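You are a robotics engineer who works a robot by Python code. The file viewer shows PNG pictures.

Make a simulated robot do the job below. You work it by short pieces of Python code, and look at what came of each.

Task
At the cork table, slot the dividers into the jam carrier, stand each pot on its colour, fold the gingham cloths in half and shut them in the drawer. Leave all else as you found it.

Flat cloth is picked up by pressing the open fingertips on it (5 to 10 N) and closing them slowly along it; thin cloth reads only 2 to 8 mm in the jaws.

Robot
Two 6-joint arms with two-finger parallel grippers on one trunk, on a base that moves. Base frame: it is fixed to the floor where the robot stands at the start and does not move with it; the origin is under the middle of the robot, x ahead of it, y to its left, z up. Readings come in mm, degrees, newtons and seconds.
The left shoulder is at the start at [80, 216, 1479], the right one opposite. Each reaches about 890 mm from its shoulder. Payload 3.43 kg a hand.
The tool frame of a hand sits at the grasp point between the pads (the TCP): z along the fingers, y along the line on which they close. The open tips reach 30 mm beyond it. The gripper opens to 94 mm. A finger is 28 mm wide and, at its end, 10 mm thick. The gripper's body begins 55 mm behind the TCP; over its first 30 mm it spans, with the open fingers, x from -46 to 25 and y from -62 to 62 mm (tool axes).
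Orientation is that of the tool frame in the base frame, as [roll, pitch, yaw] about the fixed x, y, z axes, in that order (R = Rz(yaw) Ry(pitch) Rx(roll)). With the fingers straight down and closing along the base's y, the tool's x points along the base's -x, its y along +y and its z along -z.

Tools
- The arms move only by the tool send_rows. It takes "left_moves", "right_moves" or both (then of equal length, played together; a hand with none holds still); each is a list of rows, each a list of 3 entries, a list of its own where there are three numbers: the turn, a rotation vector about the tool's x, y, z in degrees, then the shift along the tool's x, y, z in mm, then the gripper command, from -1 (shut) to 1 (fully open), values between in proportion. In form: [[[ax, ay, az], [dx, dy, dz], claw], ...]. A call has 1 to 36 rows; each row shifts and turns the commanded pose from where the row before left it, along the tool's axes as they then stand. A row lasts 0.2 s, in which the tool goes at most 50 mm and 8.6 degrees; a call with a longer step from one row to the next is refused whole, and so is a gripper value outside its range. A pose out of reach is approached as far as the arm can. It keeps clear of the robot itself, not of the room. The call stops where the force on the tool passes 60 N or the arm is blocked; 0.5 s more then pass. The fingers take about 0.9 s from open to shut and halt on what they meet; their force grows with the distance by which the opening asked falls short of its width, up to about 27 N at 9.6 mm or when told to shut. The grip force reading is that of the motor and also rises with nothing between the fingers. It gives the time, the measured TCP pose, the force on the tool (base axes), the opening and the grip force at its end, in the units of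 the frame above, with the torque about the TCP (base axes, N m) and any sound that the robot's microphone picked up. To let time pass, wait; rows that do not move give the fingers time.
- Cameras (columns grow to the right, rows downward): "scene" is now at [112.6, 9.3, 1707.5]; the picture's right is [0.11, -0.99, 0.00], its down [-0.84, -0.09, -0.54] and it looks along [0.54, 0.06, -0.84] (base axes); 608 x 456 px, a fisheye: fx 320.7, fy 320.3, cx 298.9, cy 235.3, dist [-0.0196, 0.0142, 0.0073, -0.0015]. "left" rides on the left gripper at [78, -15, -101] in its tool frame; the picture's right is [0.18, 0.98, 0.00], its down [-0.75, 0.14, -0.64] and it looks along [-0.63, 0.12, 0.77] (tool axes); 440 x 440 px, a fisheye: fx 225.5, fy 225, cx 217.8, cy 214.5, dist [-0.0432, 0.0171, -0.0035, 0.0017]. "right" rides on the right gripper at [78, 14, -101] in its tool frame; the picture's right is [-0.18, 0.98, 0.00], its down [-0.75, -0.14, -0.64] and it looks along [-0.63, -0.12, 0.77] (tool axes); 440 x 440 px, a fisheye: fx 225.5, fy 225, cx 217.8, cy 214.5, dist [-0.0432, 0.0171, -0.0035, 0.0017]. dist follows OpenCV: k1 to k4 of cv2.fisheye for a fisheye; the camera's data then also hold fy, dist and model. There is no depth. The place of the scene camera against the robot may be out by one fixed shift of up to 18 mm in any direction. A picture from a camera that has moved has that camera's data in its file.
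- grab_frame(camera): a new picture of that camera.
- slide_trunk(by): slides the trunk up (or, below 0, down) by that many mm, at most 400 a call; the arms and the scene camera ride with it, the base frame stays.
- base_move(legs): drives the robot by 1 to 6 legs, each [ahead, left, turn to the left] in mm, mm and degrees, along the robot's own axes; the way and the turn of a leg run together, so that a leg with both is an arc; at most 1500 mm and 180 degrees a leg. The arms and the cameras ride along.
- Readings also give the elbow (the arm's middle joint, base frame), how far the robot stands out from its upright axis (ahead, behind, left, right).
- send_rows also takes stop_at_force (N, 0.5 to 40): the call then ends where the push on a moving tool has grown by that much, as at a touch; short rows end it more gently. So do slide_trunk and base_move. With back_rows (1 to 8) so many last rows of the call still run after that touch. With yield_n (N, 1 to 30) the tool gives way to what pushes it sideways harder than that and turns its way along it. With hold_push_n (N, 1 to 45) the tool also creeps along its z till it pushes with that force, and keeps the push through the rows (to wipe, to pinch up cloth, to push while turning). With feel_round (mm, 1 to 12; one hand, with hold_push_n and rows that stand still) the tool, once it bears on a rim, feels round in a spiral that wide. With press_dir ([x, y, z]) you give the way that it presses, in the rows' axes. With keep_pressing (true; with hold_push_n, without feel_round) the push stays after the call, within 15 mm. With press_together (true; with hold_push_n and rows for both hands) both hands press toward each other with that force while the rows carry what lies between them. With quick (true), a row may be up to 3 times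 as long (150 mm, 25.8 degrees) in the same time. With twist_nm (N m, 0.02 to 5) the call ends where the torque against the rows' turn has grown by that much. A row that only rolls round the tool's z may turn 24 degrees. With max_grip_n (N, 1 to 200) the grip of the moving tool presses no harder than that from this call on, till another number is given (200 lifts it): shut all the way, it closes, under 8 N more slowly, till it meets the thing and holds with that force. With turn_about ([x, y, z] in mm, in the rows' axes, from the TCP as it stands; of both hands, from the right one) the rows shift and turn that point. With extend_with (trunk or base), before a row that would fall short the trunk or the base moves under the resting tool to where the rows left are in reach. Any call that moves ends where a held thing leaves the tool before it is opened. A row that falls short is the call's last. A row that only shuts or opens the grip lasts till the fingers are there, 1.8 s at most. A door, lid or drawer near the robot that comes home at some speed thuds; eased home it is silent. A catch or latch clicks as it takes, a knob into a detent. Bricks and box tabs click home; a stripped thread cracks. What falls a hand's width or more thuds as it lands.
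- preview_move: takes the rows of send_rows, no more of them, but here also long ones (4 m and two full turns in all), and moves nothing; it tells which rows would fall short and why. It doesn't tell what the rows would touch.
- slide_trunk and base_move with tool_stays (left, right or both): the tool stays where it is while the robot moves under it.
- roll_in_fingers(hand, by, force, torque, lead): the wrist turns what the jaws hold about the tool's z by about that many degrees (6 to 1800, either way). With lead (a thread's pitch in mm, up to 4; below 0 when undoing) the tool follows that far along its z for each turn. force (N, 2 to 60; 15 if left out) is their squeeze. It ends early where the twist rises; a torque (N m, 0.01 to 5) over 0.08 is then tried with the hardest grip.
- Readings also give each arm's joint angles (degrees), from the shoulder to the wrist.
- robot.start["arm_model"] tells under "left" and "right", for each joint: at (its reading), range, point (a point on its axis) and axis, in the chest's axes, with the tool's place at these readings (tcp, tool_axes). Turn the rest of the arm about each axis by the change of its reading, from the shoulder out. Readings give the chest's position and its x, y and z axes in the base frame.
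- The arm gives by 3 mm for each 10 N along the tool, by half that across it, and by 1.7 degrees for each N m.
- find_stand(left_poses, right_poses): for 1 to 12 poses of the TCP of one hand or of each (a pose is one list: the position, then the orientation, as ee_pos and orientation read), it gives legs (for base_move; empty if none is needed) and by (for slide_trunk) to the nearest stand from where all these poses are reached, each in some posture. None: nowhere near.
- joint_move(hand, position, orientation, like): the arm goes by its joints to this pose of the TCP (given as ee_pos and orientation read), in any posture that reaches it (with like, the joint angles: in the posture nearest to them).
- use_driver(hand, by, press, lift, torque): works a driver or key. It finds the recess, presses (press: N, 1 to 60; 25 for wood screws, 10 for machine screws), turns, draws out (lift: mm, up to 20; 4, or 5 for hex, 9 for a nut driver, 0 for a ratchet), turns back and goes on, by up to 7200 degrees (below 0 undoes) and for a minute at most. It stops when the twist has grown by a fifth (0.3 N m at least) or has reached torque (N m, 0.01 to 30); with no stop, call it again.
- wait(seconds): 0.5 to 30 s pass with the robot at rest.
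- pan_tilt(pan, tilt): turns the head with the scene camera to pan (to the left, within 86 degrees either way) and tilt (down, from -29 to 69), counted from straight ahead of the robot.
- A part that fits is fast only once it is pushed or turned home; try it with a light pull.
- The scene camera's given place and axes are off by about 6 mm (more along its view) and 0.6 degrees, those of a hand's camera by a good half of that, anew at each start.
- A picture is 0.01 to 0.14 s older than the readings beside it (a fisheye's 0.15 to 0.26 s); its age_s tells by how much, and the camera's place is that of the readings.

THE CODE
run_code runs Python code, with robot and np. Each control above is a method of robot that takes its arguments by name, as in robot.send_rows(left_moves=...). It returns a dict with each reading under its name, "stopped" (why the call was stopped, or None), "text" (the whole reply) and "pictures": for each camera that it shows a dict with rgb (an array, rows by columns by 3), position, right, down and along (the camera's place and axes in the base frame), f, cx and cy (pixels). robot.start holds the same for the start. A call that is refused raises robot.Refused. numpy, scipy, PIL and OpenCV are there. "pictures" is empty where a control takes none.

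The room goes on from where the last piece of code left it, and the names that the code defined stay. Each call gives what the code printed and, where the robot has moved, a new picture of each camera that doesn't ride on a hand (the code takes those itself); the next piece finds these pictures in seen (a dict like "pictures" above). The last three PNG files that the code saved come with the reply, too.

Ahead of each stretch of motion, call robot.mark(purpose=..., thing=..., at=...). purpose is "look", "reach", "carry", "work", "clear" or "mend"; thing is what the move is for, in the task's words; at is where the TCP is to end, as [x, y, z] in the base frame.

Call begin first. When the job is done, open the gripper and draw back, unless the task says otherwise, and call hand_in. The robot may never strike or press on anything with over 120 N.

Request:
begin()

```text
The code runs in /workdir/runs/start0.
time_s: 0.0
left_ee_pos: [597.9, 223.5, 1069.5]
left_orientation: [180.0, 0.0, 180.0]
left_wrist_force: [0.0, 0.0, 0.0]
left_torque: [0.0, 0.0, 0.0]
left_finger_gap: 93.9
left_gripper_force: 0.1
left_joint angles: [0.9, 29.7, 0.0, 83.8, 0.0, -113.5, -0.9]
left_elbow: [292.0, 219.0, 1182.0]
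right_ee_pos: [449.9, -225.9, 986.1]
right_orientation: [-180.0, 0.1, -180.0]
right_wrist_force: [0.0, 0.0, 0.0]
right_torque: [0.0, 0.0, 0.0]
right_finger_gap: 93.9
right_gripper_force: 0.0
right_joint angles: [1.6, 3.3, 0.0, 106.4, 0.0, -109.6, -1.6]
right_elbow: [138.0, -217.0, 1119.0]
trunk travel left (down, up): [-810.0, 30.0]
robot x, y, heading: [5.3, -0.6, -0.3]
stands out: [640.0, 330.0, 300.0, 300.0]
chest position: [0.4, 0.0, 1478.5]
chest axes: [[1.0, 0.0, -0.0002], [0.0, 1.0, 0.0], [0.0002, 0.0, 1.0]]
head pan, tilt: [6.4, 57.2]
at 0 s; pictures: scene
```

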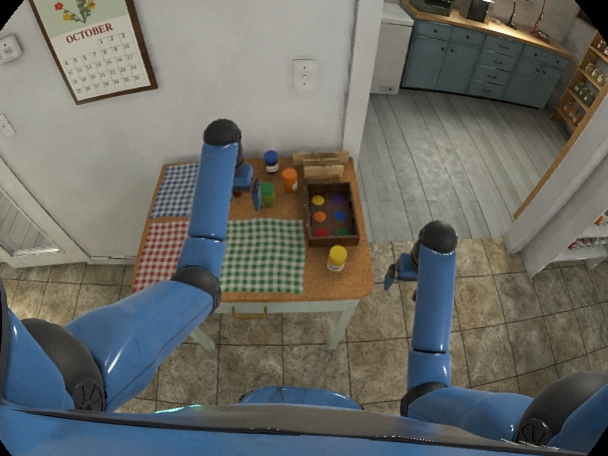

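```python
import numpy as np, cv2, json
from PIL import Image
print(robot.start.keys())
print(robot.start['arm_model'])
def save(p,name,box=None,s=2):
    im=Image.fromarray(p['rgb'])
    if box: im=im.crop(box)
    im=im.resize((int(im.width*s),int(im.height*s)),Image.BICUBIC); im.save(name)
def grab(c):
    return robot.grab_frame(camera=c)['pictures'][c]
P={c:grab(c) for c in ['scene','left','right']}
for c in P: print(c,{k:v for k,v in P[c].items() if k!='rgb'})
save(P['scene'],'s.png',(120,130,400,360),4)
save(P['left'],'l.png',None,2)
save(P['right'],'r.png',None,2)
```

```text
dict_keys(['stopped', 'text', 'time_s', 'left_ee_pos', 'left_orientation', 'left_wrist_force', 'left_torque', 'left_finger_gap', 'left_gripper_force', 'left_joint angles', 'left_elbow', 'right_ee_pos', 'right_orientation', 'right_wrist_force', 'right_torque', 'right_finger_gap', 'right_gripper_force', 'right_joint angles', 'right_elbow', 'trunk travel left (down, up)', 'robot x, y, heading', 'stands out', 'chest position', 'chest axes', 'head pan, tilt', 'pictures', 'arm_model'])
{'left': {'at': [0.86, 29.69, 0.0, 83.8, -0.02, -113.47, -0.86], 'range': [[-107.0, 107.0], [-66.0, 124.0], [0.0, 0.0], [2.0, 147.0], [-164.0, 164.0], [-115.0, 115.0], [-172.0, 172.0]], 'point': [[79.6, 215.6, 102.1], [79.6, 215.6, 0.2], [133.5, 216.4, -94.2], [291.3, 218.8, -296.3], [399.3, 220.4, -289.7], [597.3, 223.4, -203.5], [597.3, 223.4, -273.5]], 'axis': [[-0.0002, 0.0, 1.0], [0.015, -0.9999, 0.0], [0.0, 0.0, 0.0], [0.015, -0.9999, 0.0], [-0.9169, -0.0138, -0.3988], [0.0151, -0.9999, -0.0003], [-0.0005, -0.0003, 1.0]], 'slides': [False, False, False, False, False, False, False], 'tcp': [597.4, 223.5, -408.5], 'tool_axes': [[-1.0, -0.0002, -0.0005], [-0.0002, 1.0, 0.0003], [0.0005, 0.0003, -1.0]]}, 'right':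 {'at': [1.58, 3.3, 0.0, 106.43, -0.02, -109.57, -1.62], 'range': [[-107.0, 107.0], [-66.0, 124.0], [0.0, 0.0], [2.0, 147.0], [-164.0, 164.0], [-115.0, 115.0], [-172.0, 172.0]], 'point': [[79.6, -215.6, 102.1], [79.6, -215.6, 0.2], [85.9, -215.8, -108.3], [137.5, -217.2, -359.5], [245.6, -220.2, -360.0], [448.8, -225.8, -287.0], [449.0, -225.8, -357.0]], 'axis': [[0.0002, 0.0, -1.0], [-0.0275, -0.9996, 0.0], [0.0, 0.0, 0.0], [-0.0275, -0.9996, 0.0], [0.9408, -0.0259, 0.3378], [-0.0276, -0.9996, 0.0003], [0.003, -0.0004, -1.0]], 'slides': [False, False, False, False, False, False, False], 'tcp': [449.4, -225.9, -492.0], 'tool_axes': [[-1.0, -0.0007, -0.003], [-0.0007, 1.0, -0.0004], [0.003, -0.0004, -1.0]]}}
scene {'position': array([ 112.6,    9.3, 1707.5]), 'right': array([ 0.1115, -0.9938,  0.    ]), 'down': array([-0.8355, -0.0937, -0.5414]), 'along': array([ 0.5381,  0.0604, -0.8407]), 'f': 320.7, 'cx': 298.9, 'cy': 235.3, 'fy': 320.3, 'dist': array([-0.0196,  0.0142,  0.0073, -0.0015]), 'model': 'fisheye', 'age_s': 0.17}
left {'position': array([ 519.5,  210.5, 1169.6]), 'right': array([-1.844e-01,  9.829e-01,  3.000e-04]), 'down': array([0.7536, 0.1412, 0.6421]), 'along': array([ 0.631 ,  0.1186, -0.7667]), 'f': 225.5, 'cx': 217.8, 'cy': 214.5, 'fy': 225.0, 'dist': array([-0.0432,  0.0171, -0.0035,  0.0017]), 'model': 'fisheye', 'age_s': 0.163}
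right {'position': array([ 372.2, -211.8, 1086.4]), 'right': array([1.833e-01, 9.830e-01, 1.000e-04]), 'down': array([ 0.7521, -0.1403,  0.6439]), 'along': array([ 0.633 , -0.1179, -0.7651]), 'f': 225.5, 'cx': 217.8, 'cy': 214.5, 'fy': 225.0, 'dist': array([-0.0432,  0.0171, -0.0035,  0.0017]), 'model': 'fisheye', 'age_s': 0.21}
at 0 s; pictures: s.png, l.png, r.png
```

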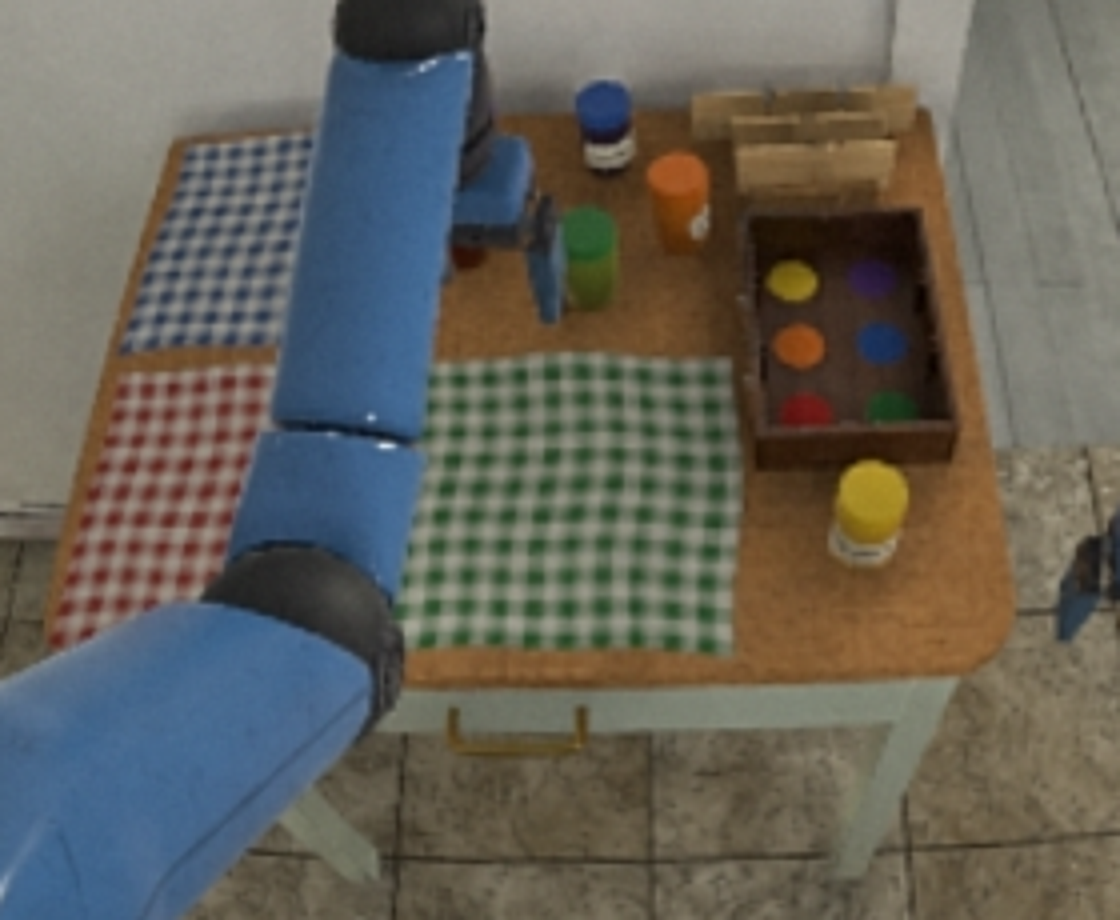

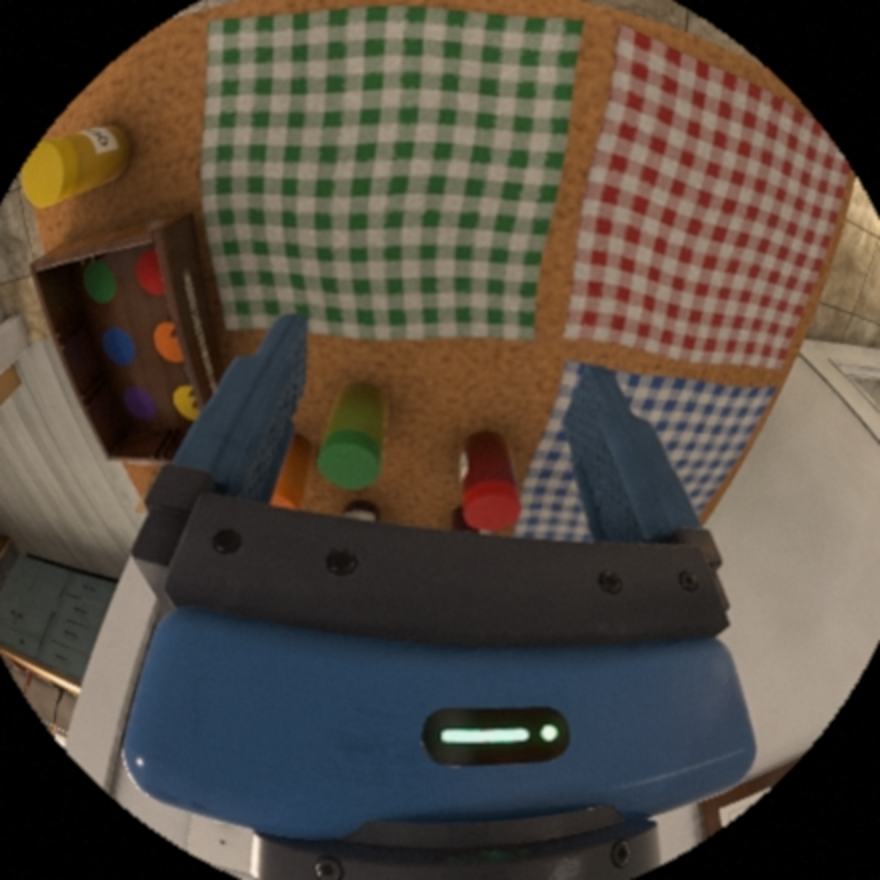

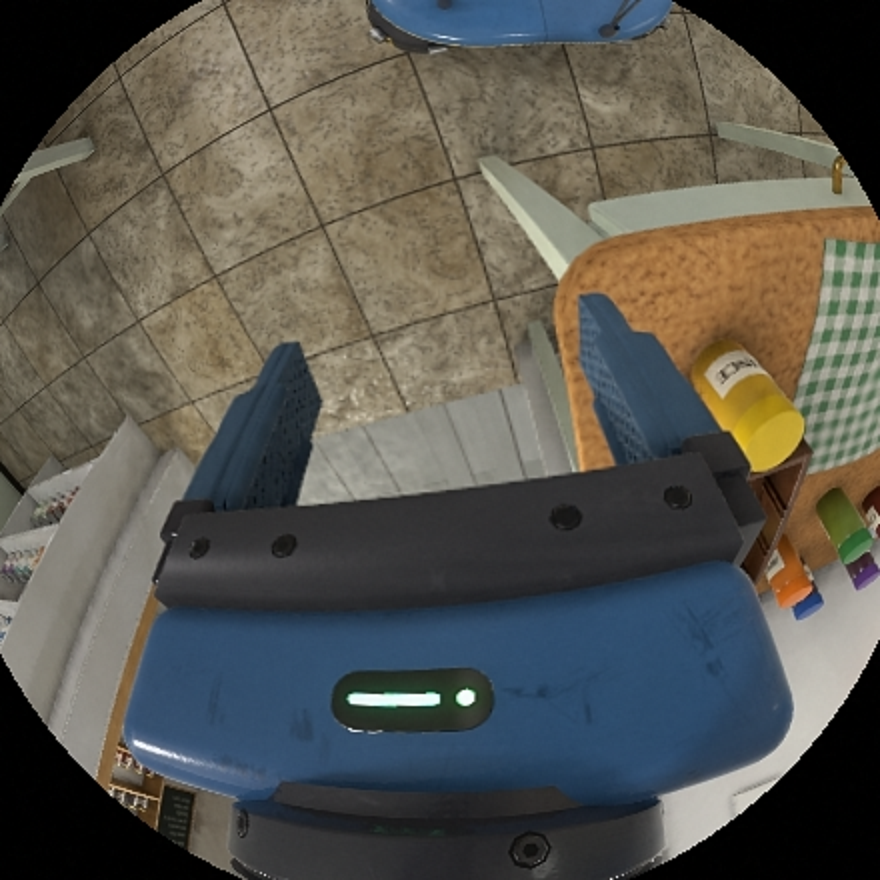

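```python
from scipy.spatial.transform import Rotation as Ro
np.set_printoptions(precision=1,suppress=True,linewidth=150)
def ray(p,u,v):
    x=(u-p['cx'])/p['f']; y=(v-p['cy'])/p['fy']; rd=np.hypot(x,y); k=p['dist']; th=rd
    for i in range(20):
        t2=th*th
        th-= (th*(1+k[0]*t2+k[1]*t2**2+k[2]*t2**3+k[3]*t2**4)-rd)/(1+3*k[0]*t2+5*k[1]*t2**2+7*k[2]*t2**3+9*k[3]*t2**4)
    s=np.sin(th)/max(rd,1e-9)
    d=x*s*p['right']+y*s*p['down']+np.cos(th)*p['along']
    return d/np.linalg.norm(d)
def proj(p,X):
    X=np.asarray(X,float)-p['position']
    x=X@p['right'];y=X@p['down'];z=X@p['along'];r=np.hypot(x,y);th=np.arctan2(r,z);k=p['dist'];t2=th*th
    rd=th*(1+k[0]*t2+k[1]*t2**2+k[2]*t2**3+k[3]*t2**4)/np.maximum(r,1e-9)
    return np.stack([p['cx']+p['f']*x*rd,p['cy']+p['fy']*y*rd],-1)
def onz(p,u,v,z):
    d=ray(p,u,v);return p['position']+d*(z-p['position'][2])/d[2]
def tri(*obs):
    A=np.zeros((3,3));b=np.zeros(3)
    for p,u,v in obs:
        d=ray(p,u,v);M=np.eye(3)-np.outer(d,d);A+=M;b+=M@p['position']
    X=np.linalg.solve(A,b)
    return X,[np.round(proj(p,X)-[u,v],1) for p,u,v in obs]
def grabn(c,n=6):
    ps=[grab(c) for i in range(n)]
    p=dict(ps[-1]);p['rgb']=np.mean([q['rgb'].astype(float) for q in ps],0).round().astype(np.uint8);return p
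def ortho(p,z,xr,yr,s=1.5,name=None,grid=50,gain=1.0):
    xs=np.arange(xr[1],xr[0],-1/s);ys=np.arange(yr[1],yr[0],-1/s)
    X,Y=np.meshgrid(xs,ys,indexing='ij');uv=proj(p,np.stack([X,Y,np.full_like(X,z)],-1)).astype(np.float32)
    im=cv2.remap(p['rgb'],uv[...,0],uv[...,1],cv2.INTER_CUBIC)
    im=np.clip(255*(im/255.)**(1/gain),0,255).astype(np.uint8)
    if grid:
        ov=im.copy()
        for x in range(int(np.ceil(xr[0]/grid))*grid,int(xr[1]),grid):
            r=int(round((xr[1]-x)*s));cv2.line(ov,(0,r),(im.shape[1],r),(0,255,255),1)
        for y in range(int(np.ceil(yr[0]/grid))*grid,int(yr[1]),grid):
            c=int(round((yr[1]-y)*s));cv2.line(ov,(c,0),(c,im.shape[0]),(0,255,255),1)
        im=cv2.addWeighted(im,.7,ov,.3,0)
        for x in range(int(np.ceil(xr[0]/grid))*grid,int(xr[1]),grid):
            r=int(round((xr[1]-x)*s));cv2.putText(im,str(x),(2,r-2),0,.4,(255,255,0),1)
        for y in range(int(np.ceil(yr[0]/grid))*grid,int(yr[1]),grid):
            c=int(round((yr[1]-y)*s));cv2.putText(im,str(y),(c+2,12),0,.4,(255,255,0),1)
    if name: Image.fromarray(im).save(name)
    return im
def zoom(p,name,box,s=6,gain=1.0,step=10):
    im=np.array(Image.fromarray(p['rgb']).crop(box).resize((int((box[2]-box[0])*s),int((box[3]-box[1])*s)),Image.BICUBIC))
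    im=np.clip(255*(im/255.)**(1/gain),0,255).astype(np.uint8)
    for u in range(int(np.ceil(box[0]/step))*step,box[2],step):
        c=int((u-box[0]+.5)*s);cv2.line(im,(c,0),(c,6),(255,255,0),1);cv2.putText(im,str(u),(c-10,17),0,.35,(255,255,0),1)
    for v in range(int(np.ceil(box[1]/step))*step,box[3],step):
        r=int((v-box[1]+.5)*s);cv2.line(im,(0,r),(6,r),(255,255,0),1);cv2.putText(im,str(v),(8,r+4),0,.35,(255,255,0),1)
    if name: Image.fromarray(im).save(name)
    return im
P0={c:grabn(c) for c in ['scene','left','right']}
S,L,R=P0['scene'],P0['left'],P0['right']
f=lambda u,v:(120+(u+.5)/4-.5,130+(v+.5)/4-.5); g=lambda u,v:((u+.5)/2-.5,(v+.5)/2-.5)
print('green near right',tri((S,*f(733,655)),(L,*g(208,22)),(R,*g(826,240))))
print('green far right',tri((S,*f(732,358)),(L,*g(226,330))))
print('green lid',tri((S,*f(587,231)),(L,*g(351,459)),(R,*g(856,548))))
print('yellow lid',tri((S,*f(873,487)),(L,*g(42,178)),(R,*g(776,440))))
print('blue dot',tri((S,*f(882,343)),(L,*g(119,345))))
print('purple dot',tri((S,*f(872,279)),(L,*g(140,403))))
print('red far left',tri((S,*f(120,373)),(L,*g(781,367))))
print('blue near left',tri((S,*f(119,353)),(L,*g(777,388))))
zoom(S,'s.png',(280,140,375,260),9,1.4)
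zoom(L,'l.png',(0,90,130,250),6,1.5)
```

```text
green near right (array([451.2,  39.1, 861.6]), [array([-1.1,  2.8]), array([-1.9,  1. ]), array([0.4, 4.8])])
green far right (array([707.1,  66.1, 863.5]), [array([-0.7,  2.2]), array([-1.5,  4.3])])
green lid (array([763.8, 190.8, 932.3]), [array([-1.2,  3.7]), array([-0.3,  4.5]), array([-1.3,  2.6])])
yellow lid (array([550.8, -44.6, 938.2]), [array([-1.8,  4. ]), array([-0.8,  1.9]), array([-1.8,  7.9])])
blue dot (array([733.8, -54.8, 865. ]), [array([-0.4,  2.5]), array([-1. ,  4.3])])
purple dot (array([803.3, -45.2, 862.5]), [array([-0.1,  2.3]), array([-0.3,  3.8])])
red far left (array([629.7, 578.3, 875.6]), [array([0.7, 2.2]), array([1., 4.])])
blue near left (array([652.8, 590.9, 873.5]), [array([0.4, 1.8]), array([0.5, 3.2])])
at 0 s; pictures: s.png, l.png
```

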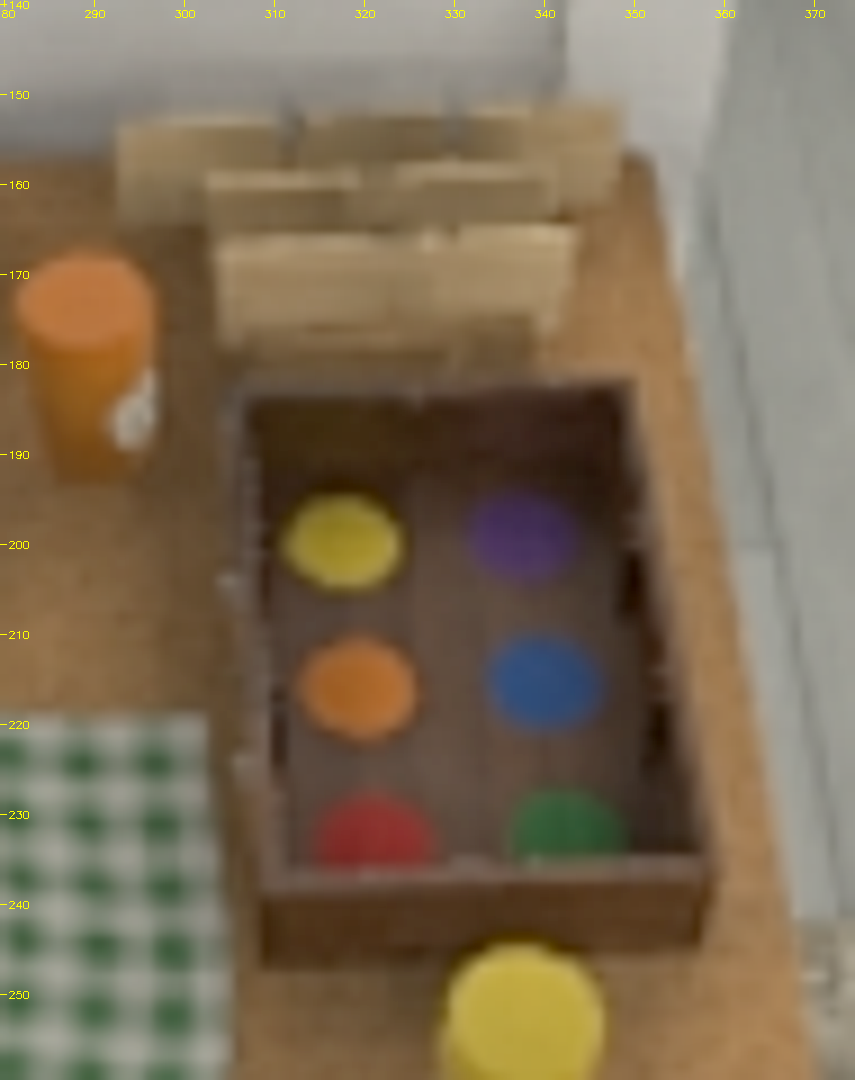

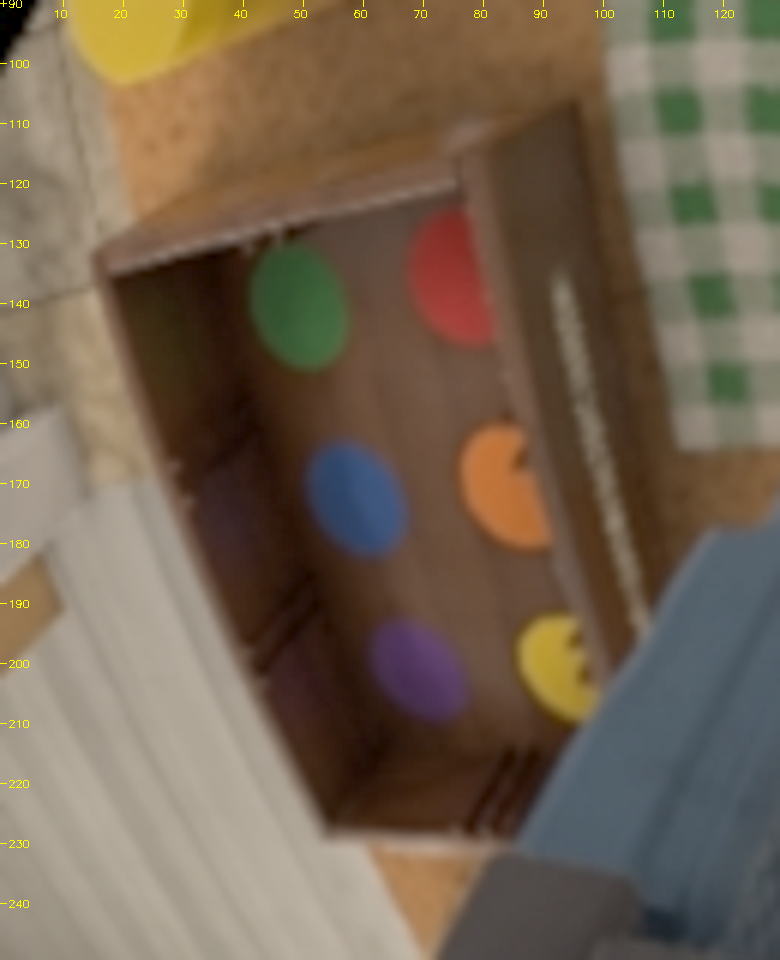

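```python
a=ortho(S,860,(330,1050),(-220,720),1.1,'s.png')
b=ortho(L,860,(330,1050),(-220,720),1.1,'l.png')
c=ortho(R,860,(330,1050),(-220,720),1.1,'r.png')
```

```text
at 0 s; pictures: s.png, l.png, r.png
```

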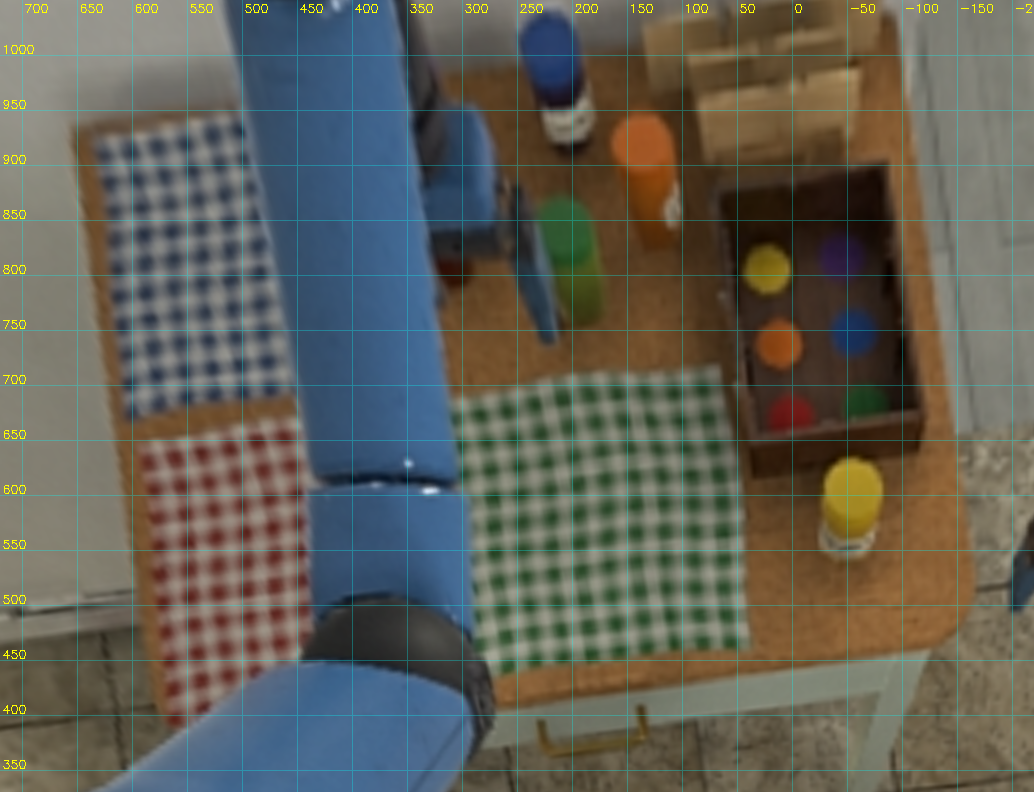

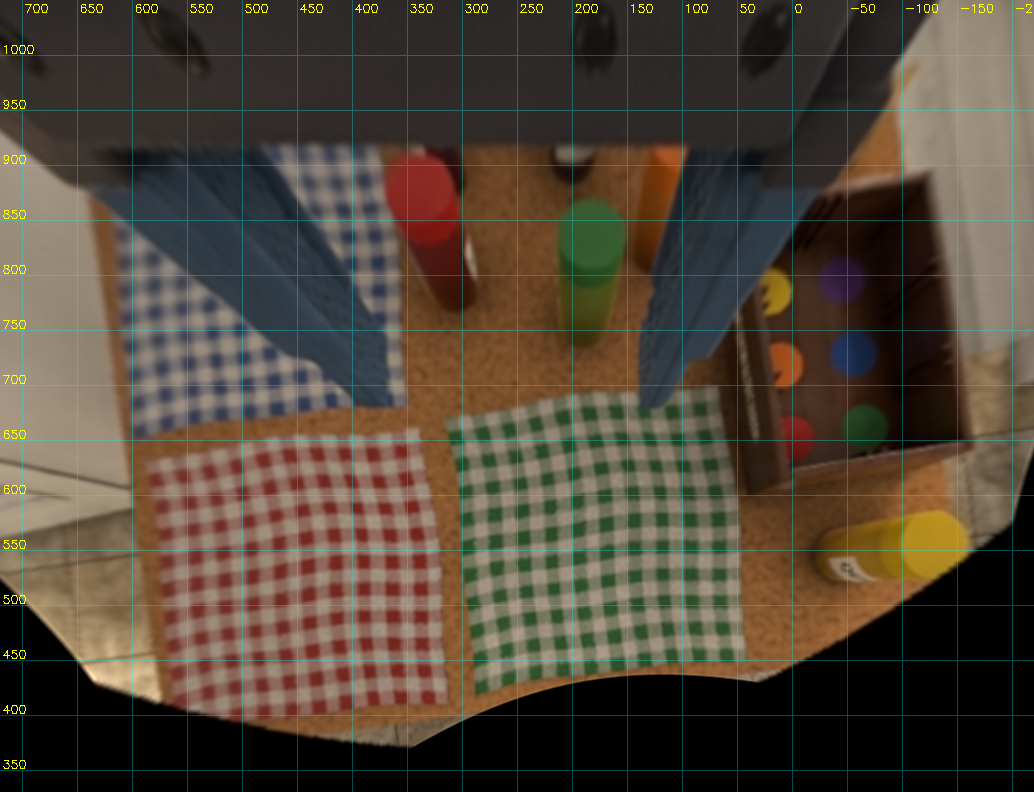

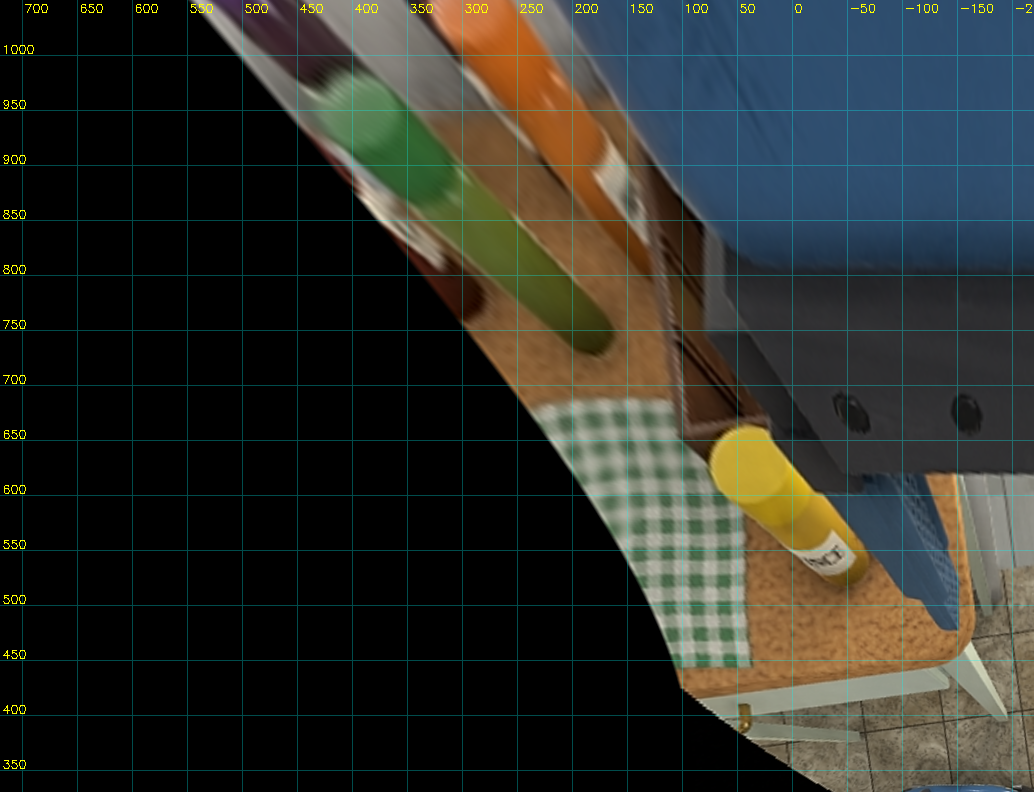

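```python
zoom(S,'s.png',(170,270,410,420),4.5,1.2)
zoom(R,'r.png',(170,0,440,170),4,1.2)
print('leg FR foot',onz(S,333,348,0),onz(R,244,81,0))
print('leg FL foot',onz(S,211,348,0),onz(R,361,64,0))
for z in (0,100,200,300): print(z,onz(S,300,388,z),onz(R,270,22,z),onz(R,200,22,z),onz(R,335,8,z))
for hand in ['right']:
    poses=[[950,25,930,180,0,96],[950,25,1020,180,0,96],[735,-20,930,180,0,186]]
    print(robot.find_stand(right_poses=poses)['text'])
    poses=[[950,25,930,180,0,-84],[950,25,1020,180,0,-84],[735,-20,930,180,0,186]]
    print(robot.find_stand(right_poses=poses)['text'])
```

```text
leg FR foot [ 509.2 -130.5    0. ] [ 496.5 -111.3    0. ]
leg FL foot [421.  528.6   0. ] [410.6 529.2   0. ]
0 [272.7  21.6   0. ] [206.8  56.3   0. ] [ 164.8 -252.7    0. ] [110.9 402.9   0. ]
100 [263.3  20.9 100. ] [222.1  31.6 100. ] [ 183.9 -249.   100. ] [135.  346.3 100. ]
200 [253.9  20.2 200. ] [237.3   6.9 200. ] [ 203.  -245.2  200. ] [159.  289.7 200. ]
300 [244.6  19.5 300. ] [252.5 -17.7 300. ] [ 222.1 -241.4  300. ] [183.1 233.2 300. ]
legs: [[225.0, 150.0, 0.0], [0.0, 0.0, 60.0]]
by: 0.0
legs: [[225.0, 150.0, 0.0], [0.0, 0.0, 60.0]]
by: 0.0
at 0 s; pictures: scene, s.png, r.png
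```

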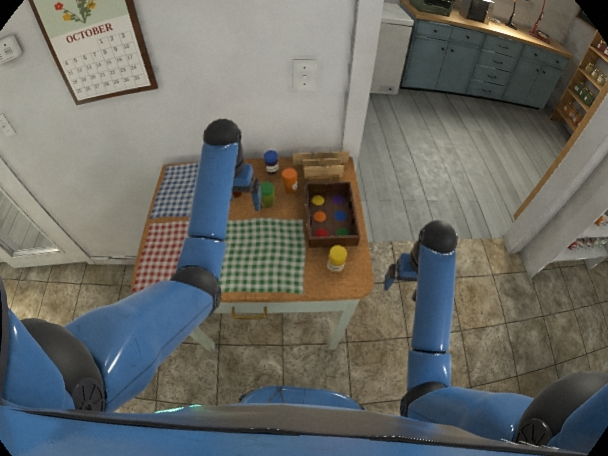

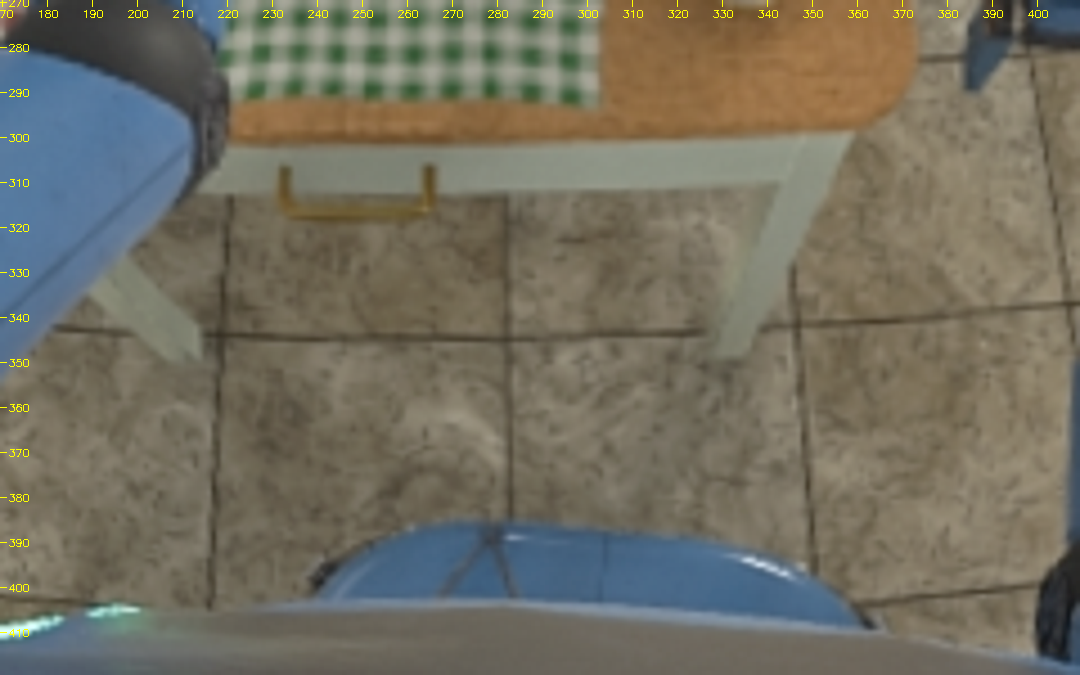

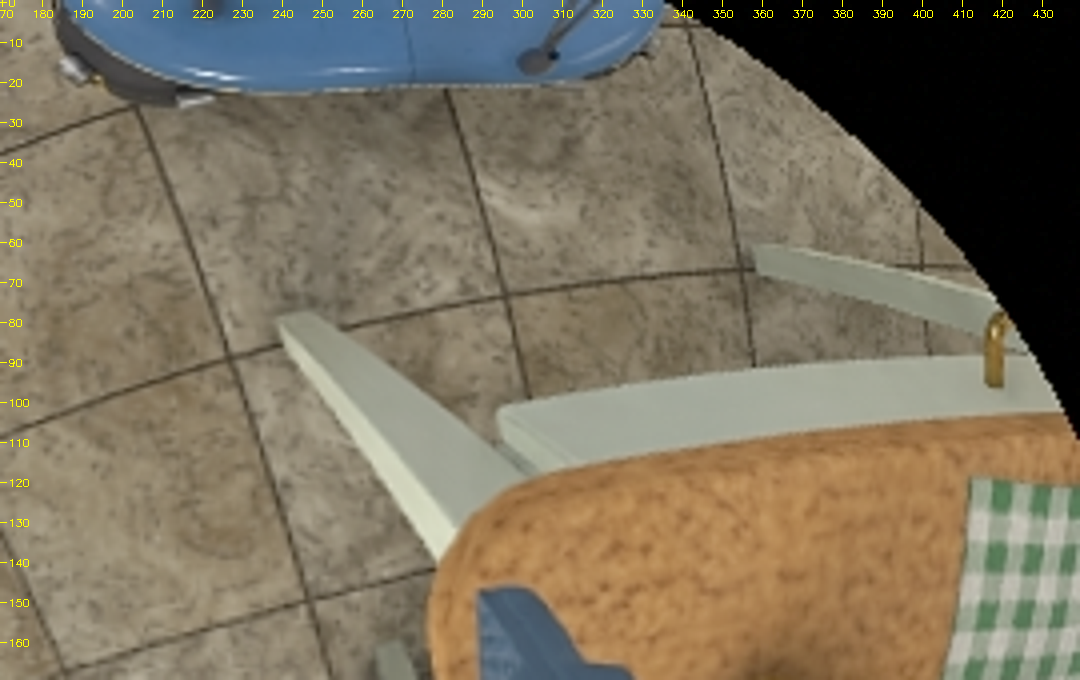

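```python
from scipy.spatial.transform import Slerp
ST=dict(robot.start)
def upd(r):
    for k,v in r.items():
        if k not in('pictures',): ST[k]=v
    return r
def pose(h): return np.array(ST[h+'_ee_pos'],float),Ro.from_euler('xyz',ST[h+'_orientation'],degrees=True)
def ori(yaw,pitch=0,roll=0):
    # fingers down; yaw 0: camera toward -x; pitch>0 leans the fingers ahead (away from camera side)
    return Ro.from_euler('z',yaw,degrees=True)*Ro.from_euler('y',-pitch,degrees=True)*Ro.from_euler('x',roll,degrees=True)*Ro.from_euler('xyz',[180,0,180],degrees=True)
def gcmd(mm): return float(np.clip(mm/47.-1,-1,1))
GR={'left':94.,'right':94.}
def dense(h,wps,blend=25,start=None):
    p0,R0=start if start else pose(h)
    Ps=[p0];Rs=[R0];Gs=[GR[h]]
    for w in wps:
        Ps.append(np.array(w[0],float));Rs.append(w[1] if len(w)>1 and w[1] is not None else Rs[-1]);Gs.append(w[2] if len(w)>2 and w[2] is not None else Gs[-1])
    return Ps,Rs,Gs
def seglen(Ps,Rs,wrot=5.5):
    return np.array([max(np.linalg.norm(Ps[i+1]-Ps[i]),wrot*np.degrees((Rs[i].inv()*Rs[i+1]).magnitude()),1e-3) for i in range(len(Ps)-1)])
def sample(Ps,Rs,Gs,Ls,n,blend,ease=True):
    cs=np.r_[0,np.cumsum(Ls)];T=cs[-1]
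    t=np.arange(1,n+1)/n
    if ease and n>=4:
        a=min(.3,2.0/n); vm=1/(1-a)
        s=np.where(t<a,vm*t*t/(2*a),np.where(t>1-a,1-vm*(1-t)**2/(2*a),vm*(t-a/2)))*T
    else: s=t*T
    s[-1]=T
    Pa=np.array(Ps);sl=Slerp(cs,Ro.concatenate(Rs));out=[]
    for si in s:
        b=min(blend,si,T-si);ss=np.clip(si+np.linspace(-b,b,21),0,T)
        p=np.stack([np.interp(ss,cs,Pa[:,k]) for k in range(3)],1).mean(0)
        out.append((p,sl(ss).mean(),float(np.interp(si,cs,Gs))))
    return out
def torows(p0,R0,sm):
    rows=[]
    for p,Rr,g_ in sm:
        rows.append([[float(x) for x in np.degrees((R0.inv()*Rr).as_rotvec())],[float(x) for x in R0.inv().apply(p-p0)],gcmd(g_)]);p0,R0=p,Rr
    return rows
def plan(step=42,blend=25,ease=True,hold=0,n=None,starts={},**W):
    D={h:dense(h,w,start=starts.get(h)) for h,w in W.items()}
    Ls={h:seglen(d[0],d[1]) for h,d in D.items()}
    if len(D)==2 and len(Ls['left'])==len(Ls['right']):
        m=np.maximum(Ls['left'],Ls['right']);Ls={h:m for h in D}
    T=max(l.sum() for l in Ls.values())
    if n is None:
        n=int(np.ceil(T/step))
        if ease and n>=3: n+=2
    n=max(n,1);out={}
    for h,d in D.items():
        rows=torows(d[0][0],d[1][0],sample(*d,Ls[h],n,blend,ease))
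        rows+=[[[0,0,0],[0,0,0],rows[-1][2]]]*hold
        out[h+'_moves']=rows
    return out
def show(r,hs=('left','right')):
    for h in hs:
        print(h,'pos',r[h+'_ee_pos'],'ori',r[h+'_orientation'],'F',r[h+'_wrist_force'],'T',r[h+'_torque'],'gap',r[h+'_finger_gap'],'gf',r[h+'_gripper_force'],'q',r[h+'_joint angles'])
    print('t',r['time_s'],'stopped',r['stopped'],'chest',r['chest position'],'base',r['robot x, y, heading'],[ (k,r[k]) for k in r if 'sound' in k or 'heard' in k])
def send(rows,**kw):
    r=upd(robot.send_rows(**rows,**kw))
    hs=[k[:-6] for k in rows]
    for h in hs: GR[h]=(rows[h+'_moves'][-1][2]+1)*47
    show(r,hs)
    known=('time_s','left_','right_','trunk travel','robot x','stands out','chest ','head pan')
    ex=[l for l in r['text'].split('\n') if not l.startswith(known)]
    if ex: print('  >>',' | '.join(ex))
    return r
def prev(rows): print(robot.preview_move(**rows)['text'])
VIEWS=[]
def snap(c,tag,n=6):
    p=grabn(c,n);p['tag']=tag;p['cam']=c
    if c!='scene': p['tcp'],p['R']=pose(c)
    VIEWS.append(p);return p
for c in P0:
    P0[c]['cam']=c;P0[c]['tag']='start'
    if c!='scene': P0[c]['tcp'],P0[c]['R']=pose(c)
print(ori(0,15).apply([0,0,1]),ori(0,15).apply([1,0,0]))
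rows=plan(right=[([540,-150,1030],ori(3,7)),([700,-35,1035],ori(6.5,15))],blend=60)
prev(rows);print(len(rows['right_moves']))
```

```text
[ 0.3  0.  -1. ] [-1.   0.  -0.3]
every row is in reach
10
at 0 s; pictures: scene
```

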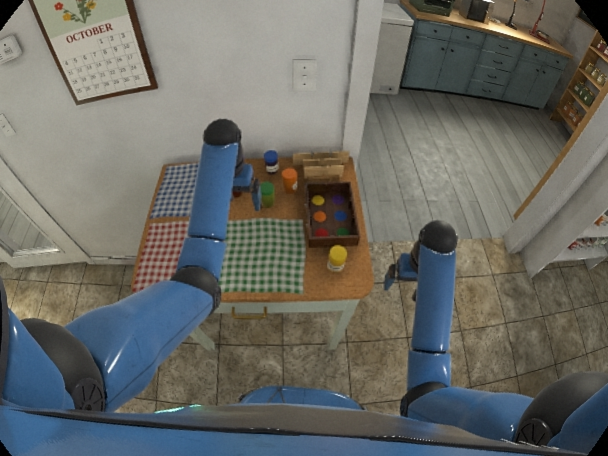

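```python
robot.mark(purpose='reach',thing='long divider',at=[700,-35,1035])
r=send(rows)
V1=snap('right','over carrier')
save(V1,'r.png',None,2.4)
ortho(V1,915,(560,1000),(-160,160),2.4,'o.png',gain=1.3);
```

```text
right pos [699.5, -34.5, 1035.9] ori [-180.0, 14.9, -173.4] F [-0.7, -0.8, 1.8] T [0.0, -0.08, -0.05] gap 93.9 gf 0.0 q [-17.2, 42.9, 0.0, 53.0, -2.8, -81.3, 10.6]
t 2.5 stopped None chest [0.2, -0.2, 1478.5] base [5.3, -0.6, -0.3] []
  >> right joints allow a turn about the tool's z of: [160.0, -180.0]
at 3 s; pictures: scene, r.png, o.png
```

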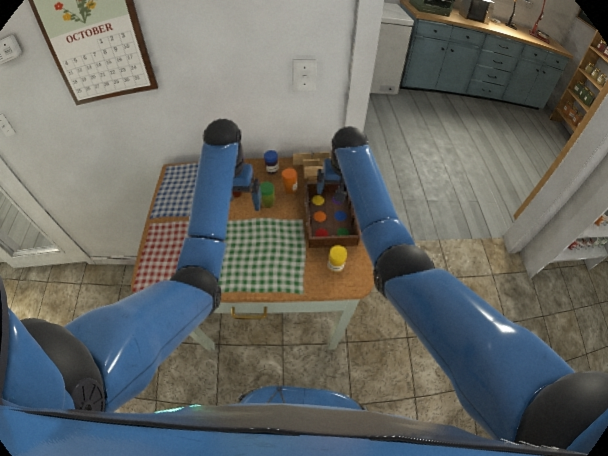

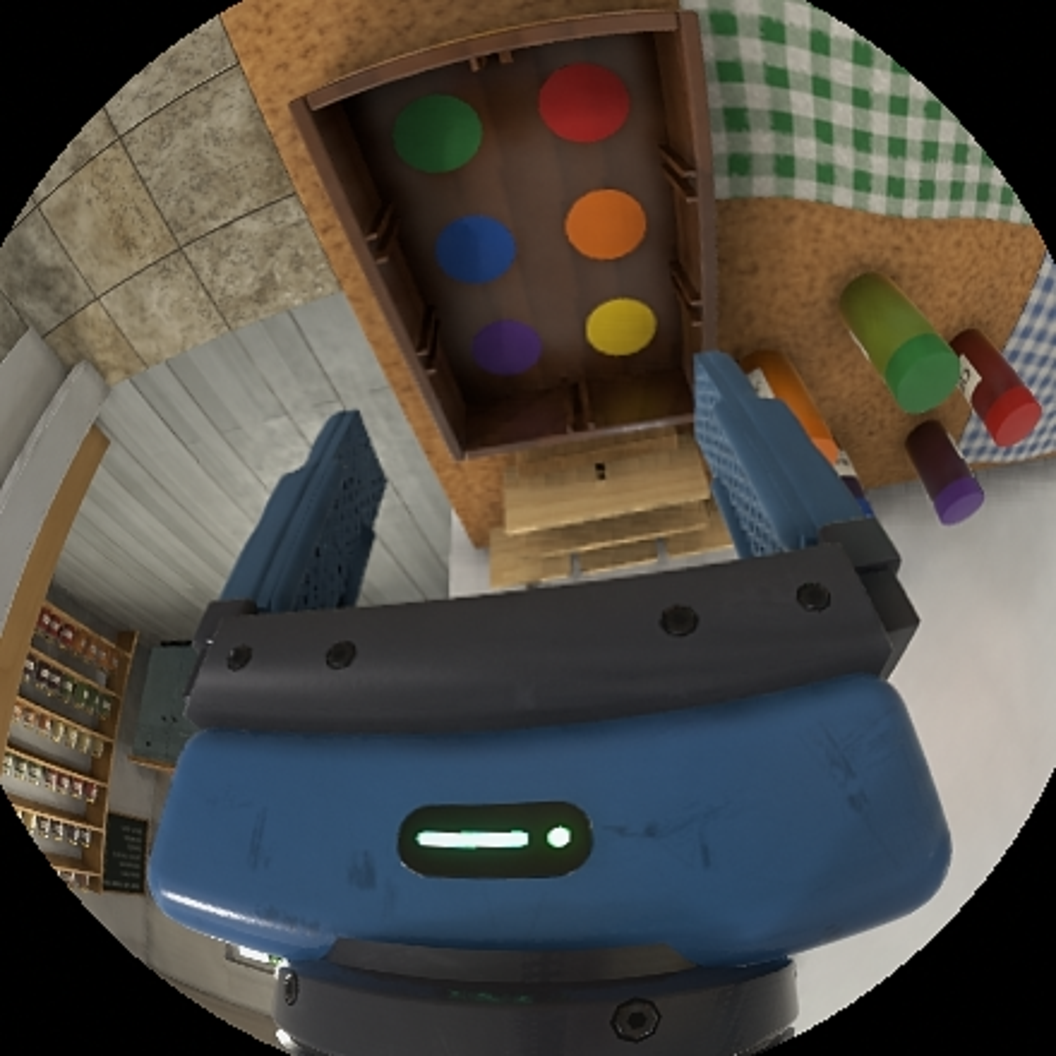

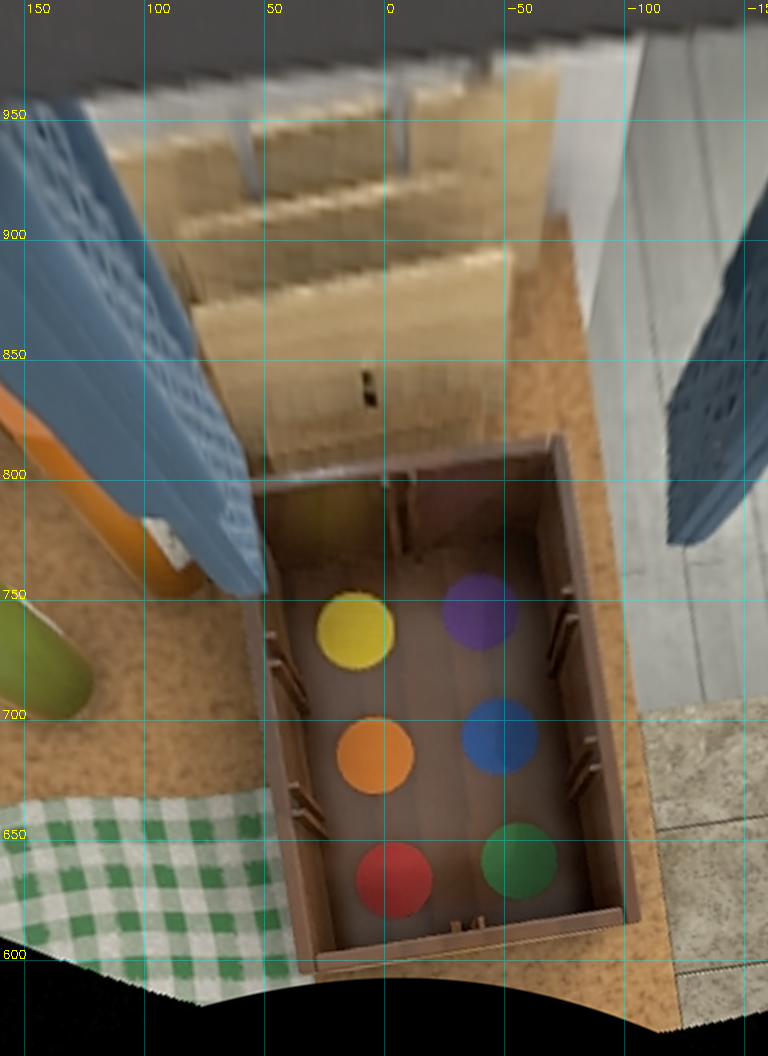

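```python
zoom(V1,'a.png',(190,165,320,255),8,1.2,5)
zoom(V1,'b.png',(110,0,310,200),5.5,1.4)
zoom(S,'c.png',(260,140,360,200),10,1.3,5)
def blob(p,u,v,tol=28,rad=30):
    im=cv2.cvtColor(p['rgb'],cv2.COLOR_RGB2LAB).astype(float)
    c=im[int(v)-1:int(v)+2,int(u)-1:int(u)+2].reshape(-1,3).mean(0)
    d=np.sqrt((((im-c)*[.25,1,1])**2).sum(2))
    yy,xx=np.mgrid[:d.shape[0],:d.shape[1]]
    m=((d<tol)&((xx-u)**2+(yy-v)**2<rad**2)).astype(np.uint8)
    n,lab=cv2.connectedComponents(m);m=lab==lab[int(v),int(u)]
    return xx[m].mean(),yy[m].mean(),m.sum()
dotsV1={k:blob(V1,u/2.4,v/2.4,t) for k,(u,v,t) in dict(green=(438,133,16),red=(584,103,20),blue=(476,249,16),orange=(606,224,22),purple=(506,347,14),yellow=(621,326,26)).items()}
dotsL={k:blob(L,u,v,t,14) for k,(u,v,t) in dict(green=(50,140,16),blue=(59,172,16),purple=(69,201,14)).items()}
print(dotsV1,dotsL)
for k in dotsL: print(k,tri((V1,*dotsV1[k][:2]),(L,*dotsL[k][:2])))
print('green cloth far right',tri((V1,719/2.4,201/2.4),(L,112.5,164)))
print('green cloth near right',tri((R,412,118.6),(L,104,10.5)))
print('green cloth far left',tri((V1,1046/2.4,223/2.4),(L,267,169.5)))
```

```text
{'green': (np.float64(181.929085303186), np.float64(55.26104830421377), np.int64(973)), 'red': (np.float64(242.56218905472636), np.float64(42.9592039800995), np.int64(1005)), 'blue': (np.float64(197.85812672176309), np.float64(103.41460055096418), np.int64(726)), 'orange': (np.float64(251.80769230769232), np.float64(93.0291777188329), np.int64(754)), 'purple': (np.float64(210.90562248995985), np.float64(144.21485943775102), np.int64(498)), 'yellow': (np.float64(257.9689213893967), np.float64(135.6563071297989), np.int64(547))} {'green': (np.float64(49.59622641509434), np.float64(140.6867924528302), np.int64(265)), 'blue': (np.float64(59.18552036199095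), np.float64(172.63348416289594), np.int64(221)), 'purple': (np.float64(69.36413043478261), np.float64(201.15217391304347), np.int64(184))}
green (array([655.8, -61. , 864.8]), [array([1.3, 2.6]), array([-0.5, -1.8])])
blue (array([721.6, -51.2, 863.2]), [array([0.9, 2.7]), array([-0.2, -1.9])])
purple (array([787.7, -41.2, 862.8]), [array([0.6, 2.5]), array([-0. , -1.8])])
green cloth far right (array([693.5,  70.6, 866.6]), [array([0.3, 1.3]), array([-0.1, -1. ])])
green cloth near right (array([446.4,  39.9, 856.1]), [array([-0.5,  1.3]), array([ 0.6, -1.3])])
green cloth far left (array([656.6, 310.3, 877.7]), [array([0.3, 2.1]), array([-0. , -2.2])])
at 3 s; pictures: a.png, b.png, c.png
```

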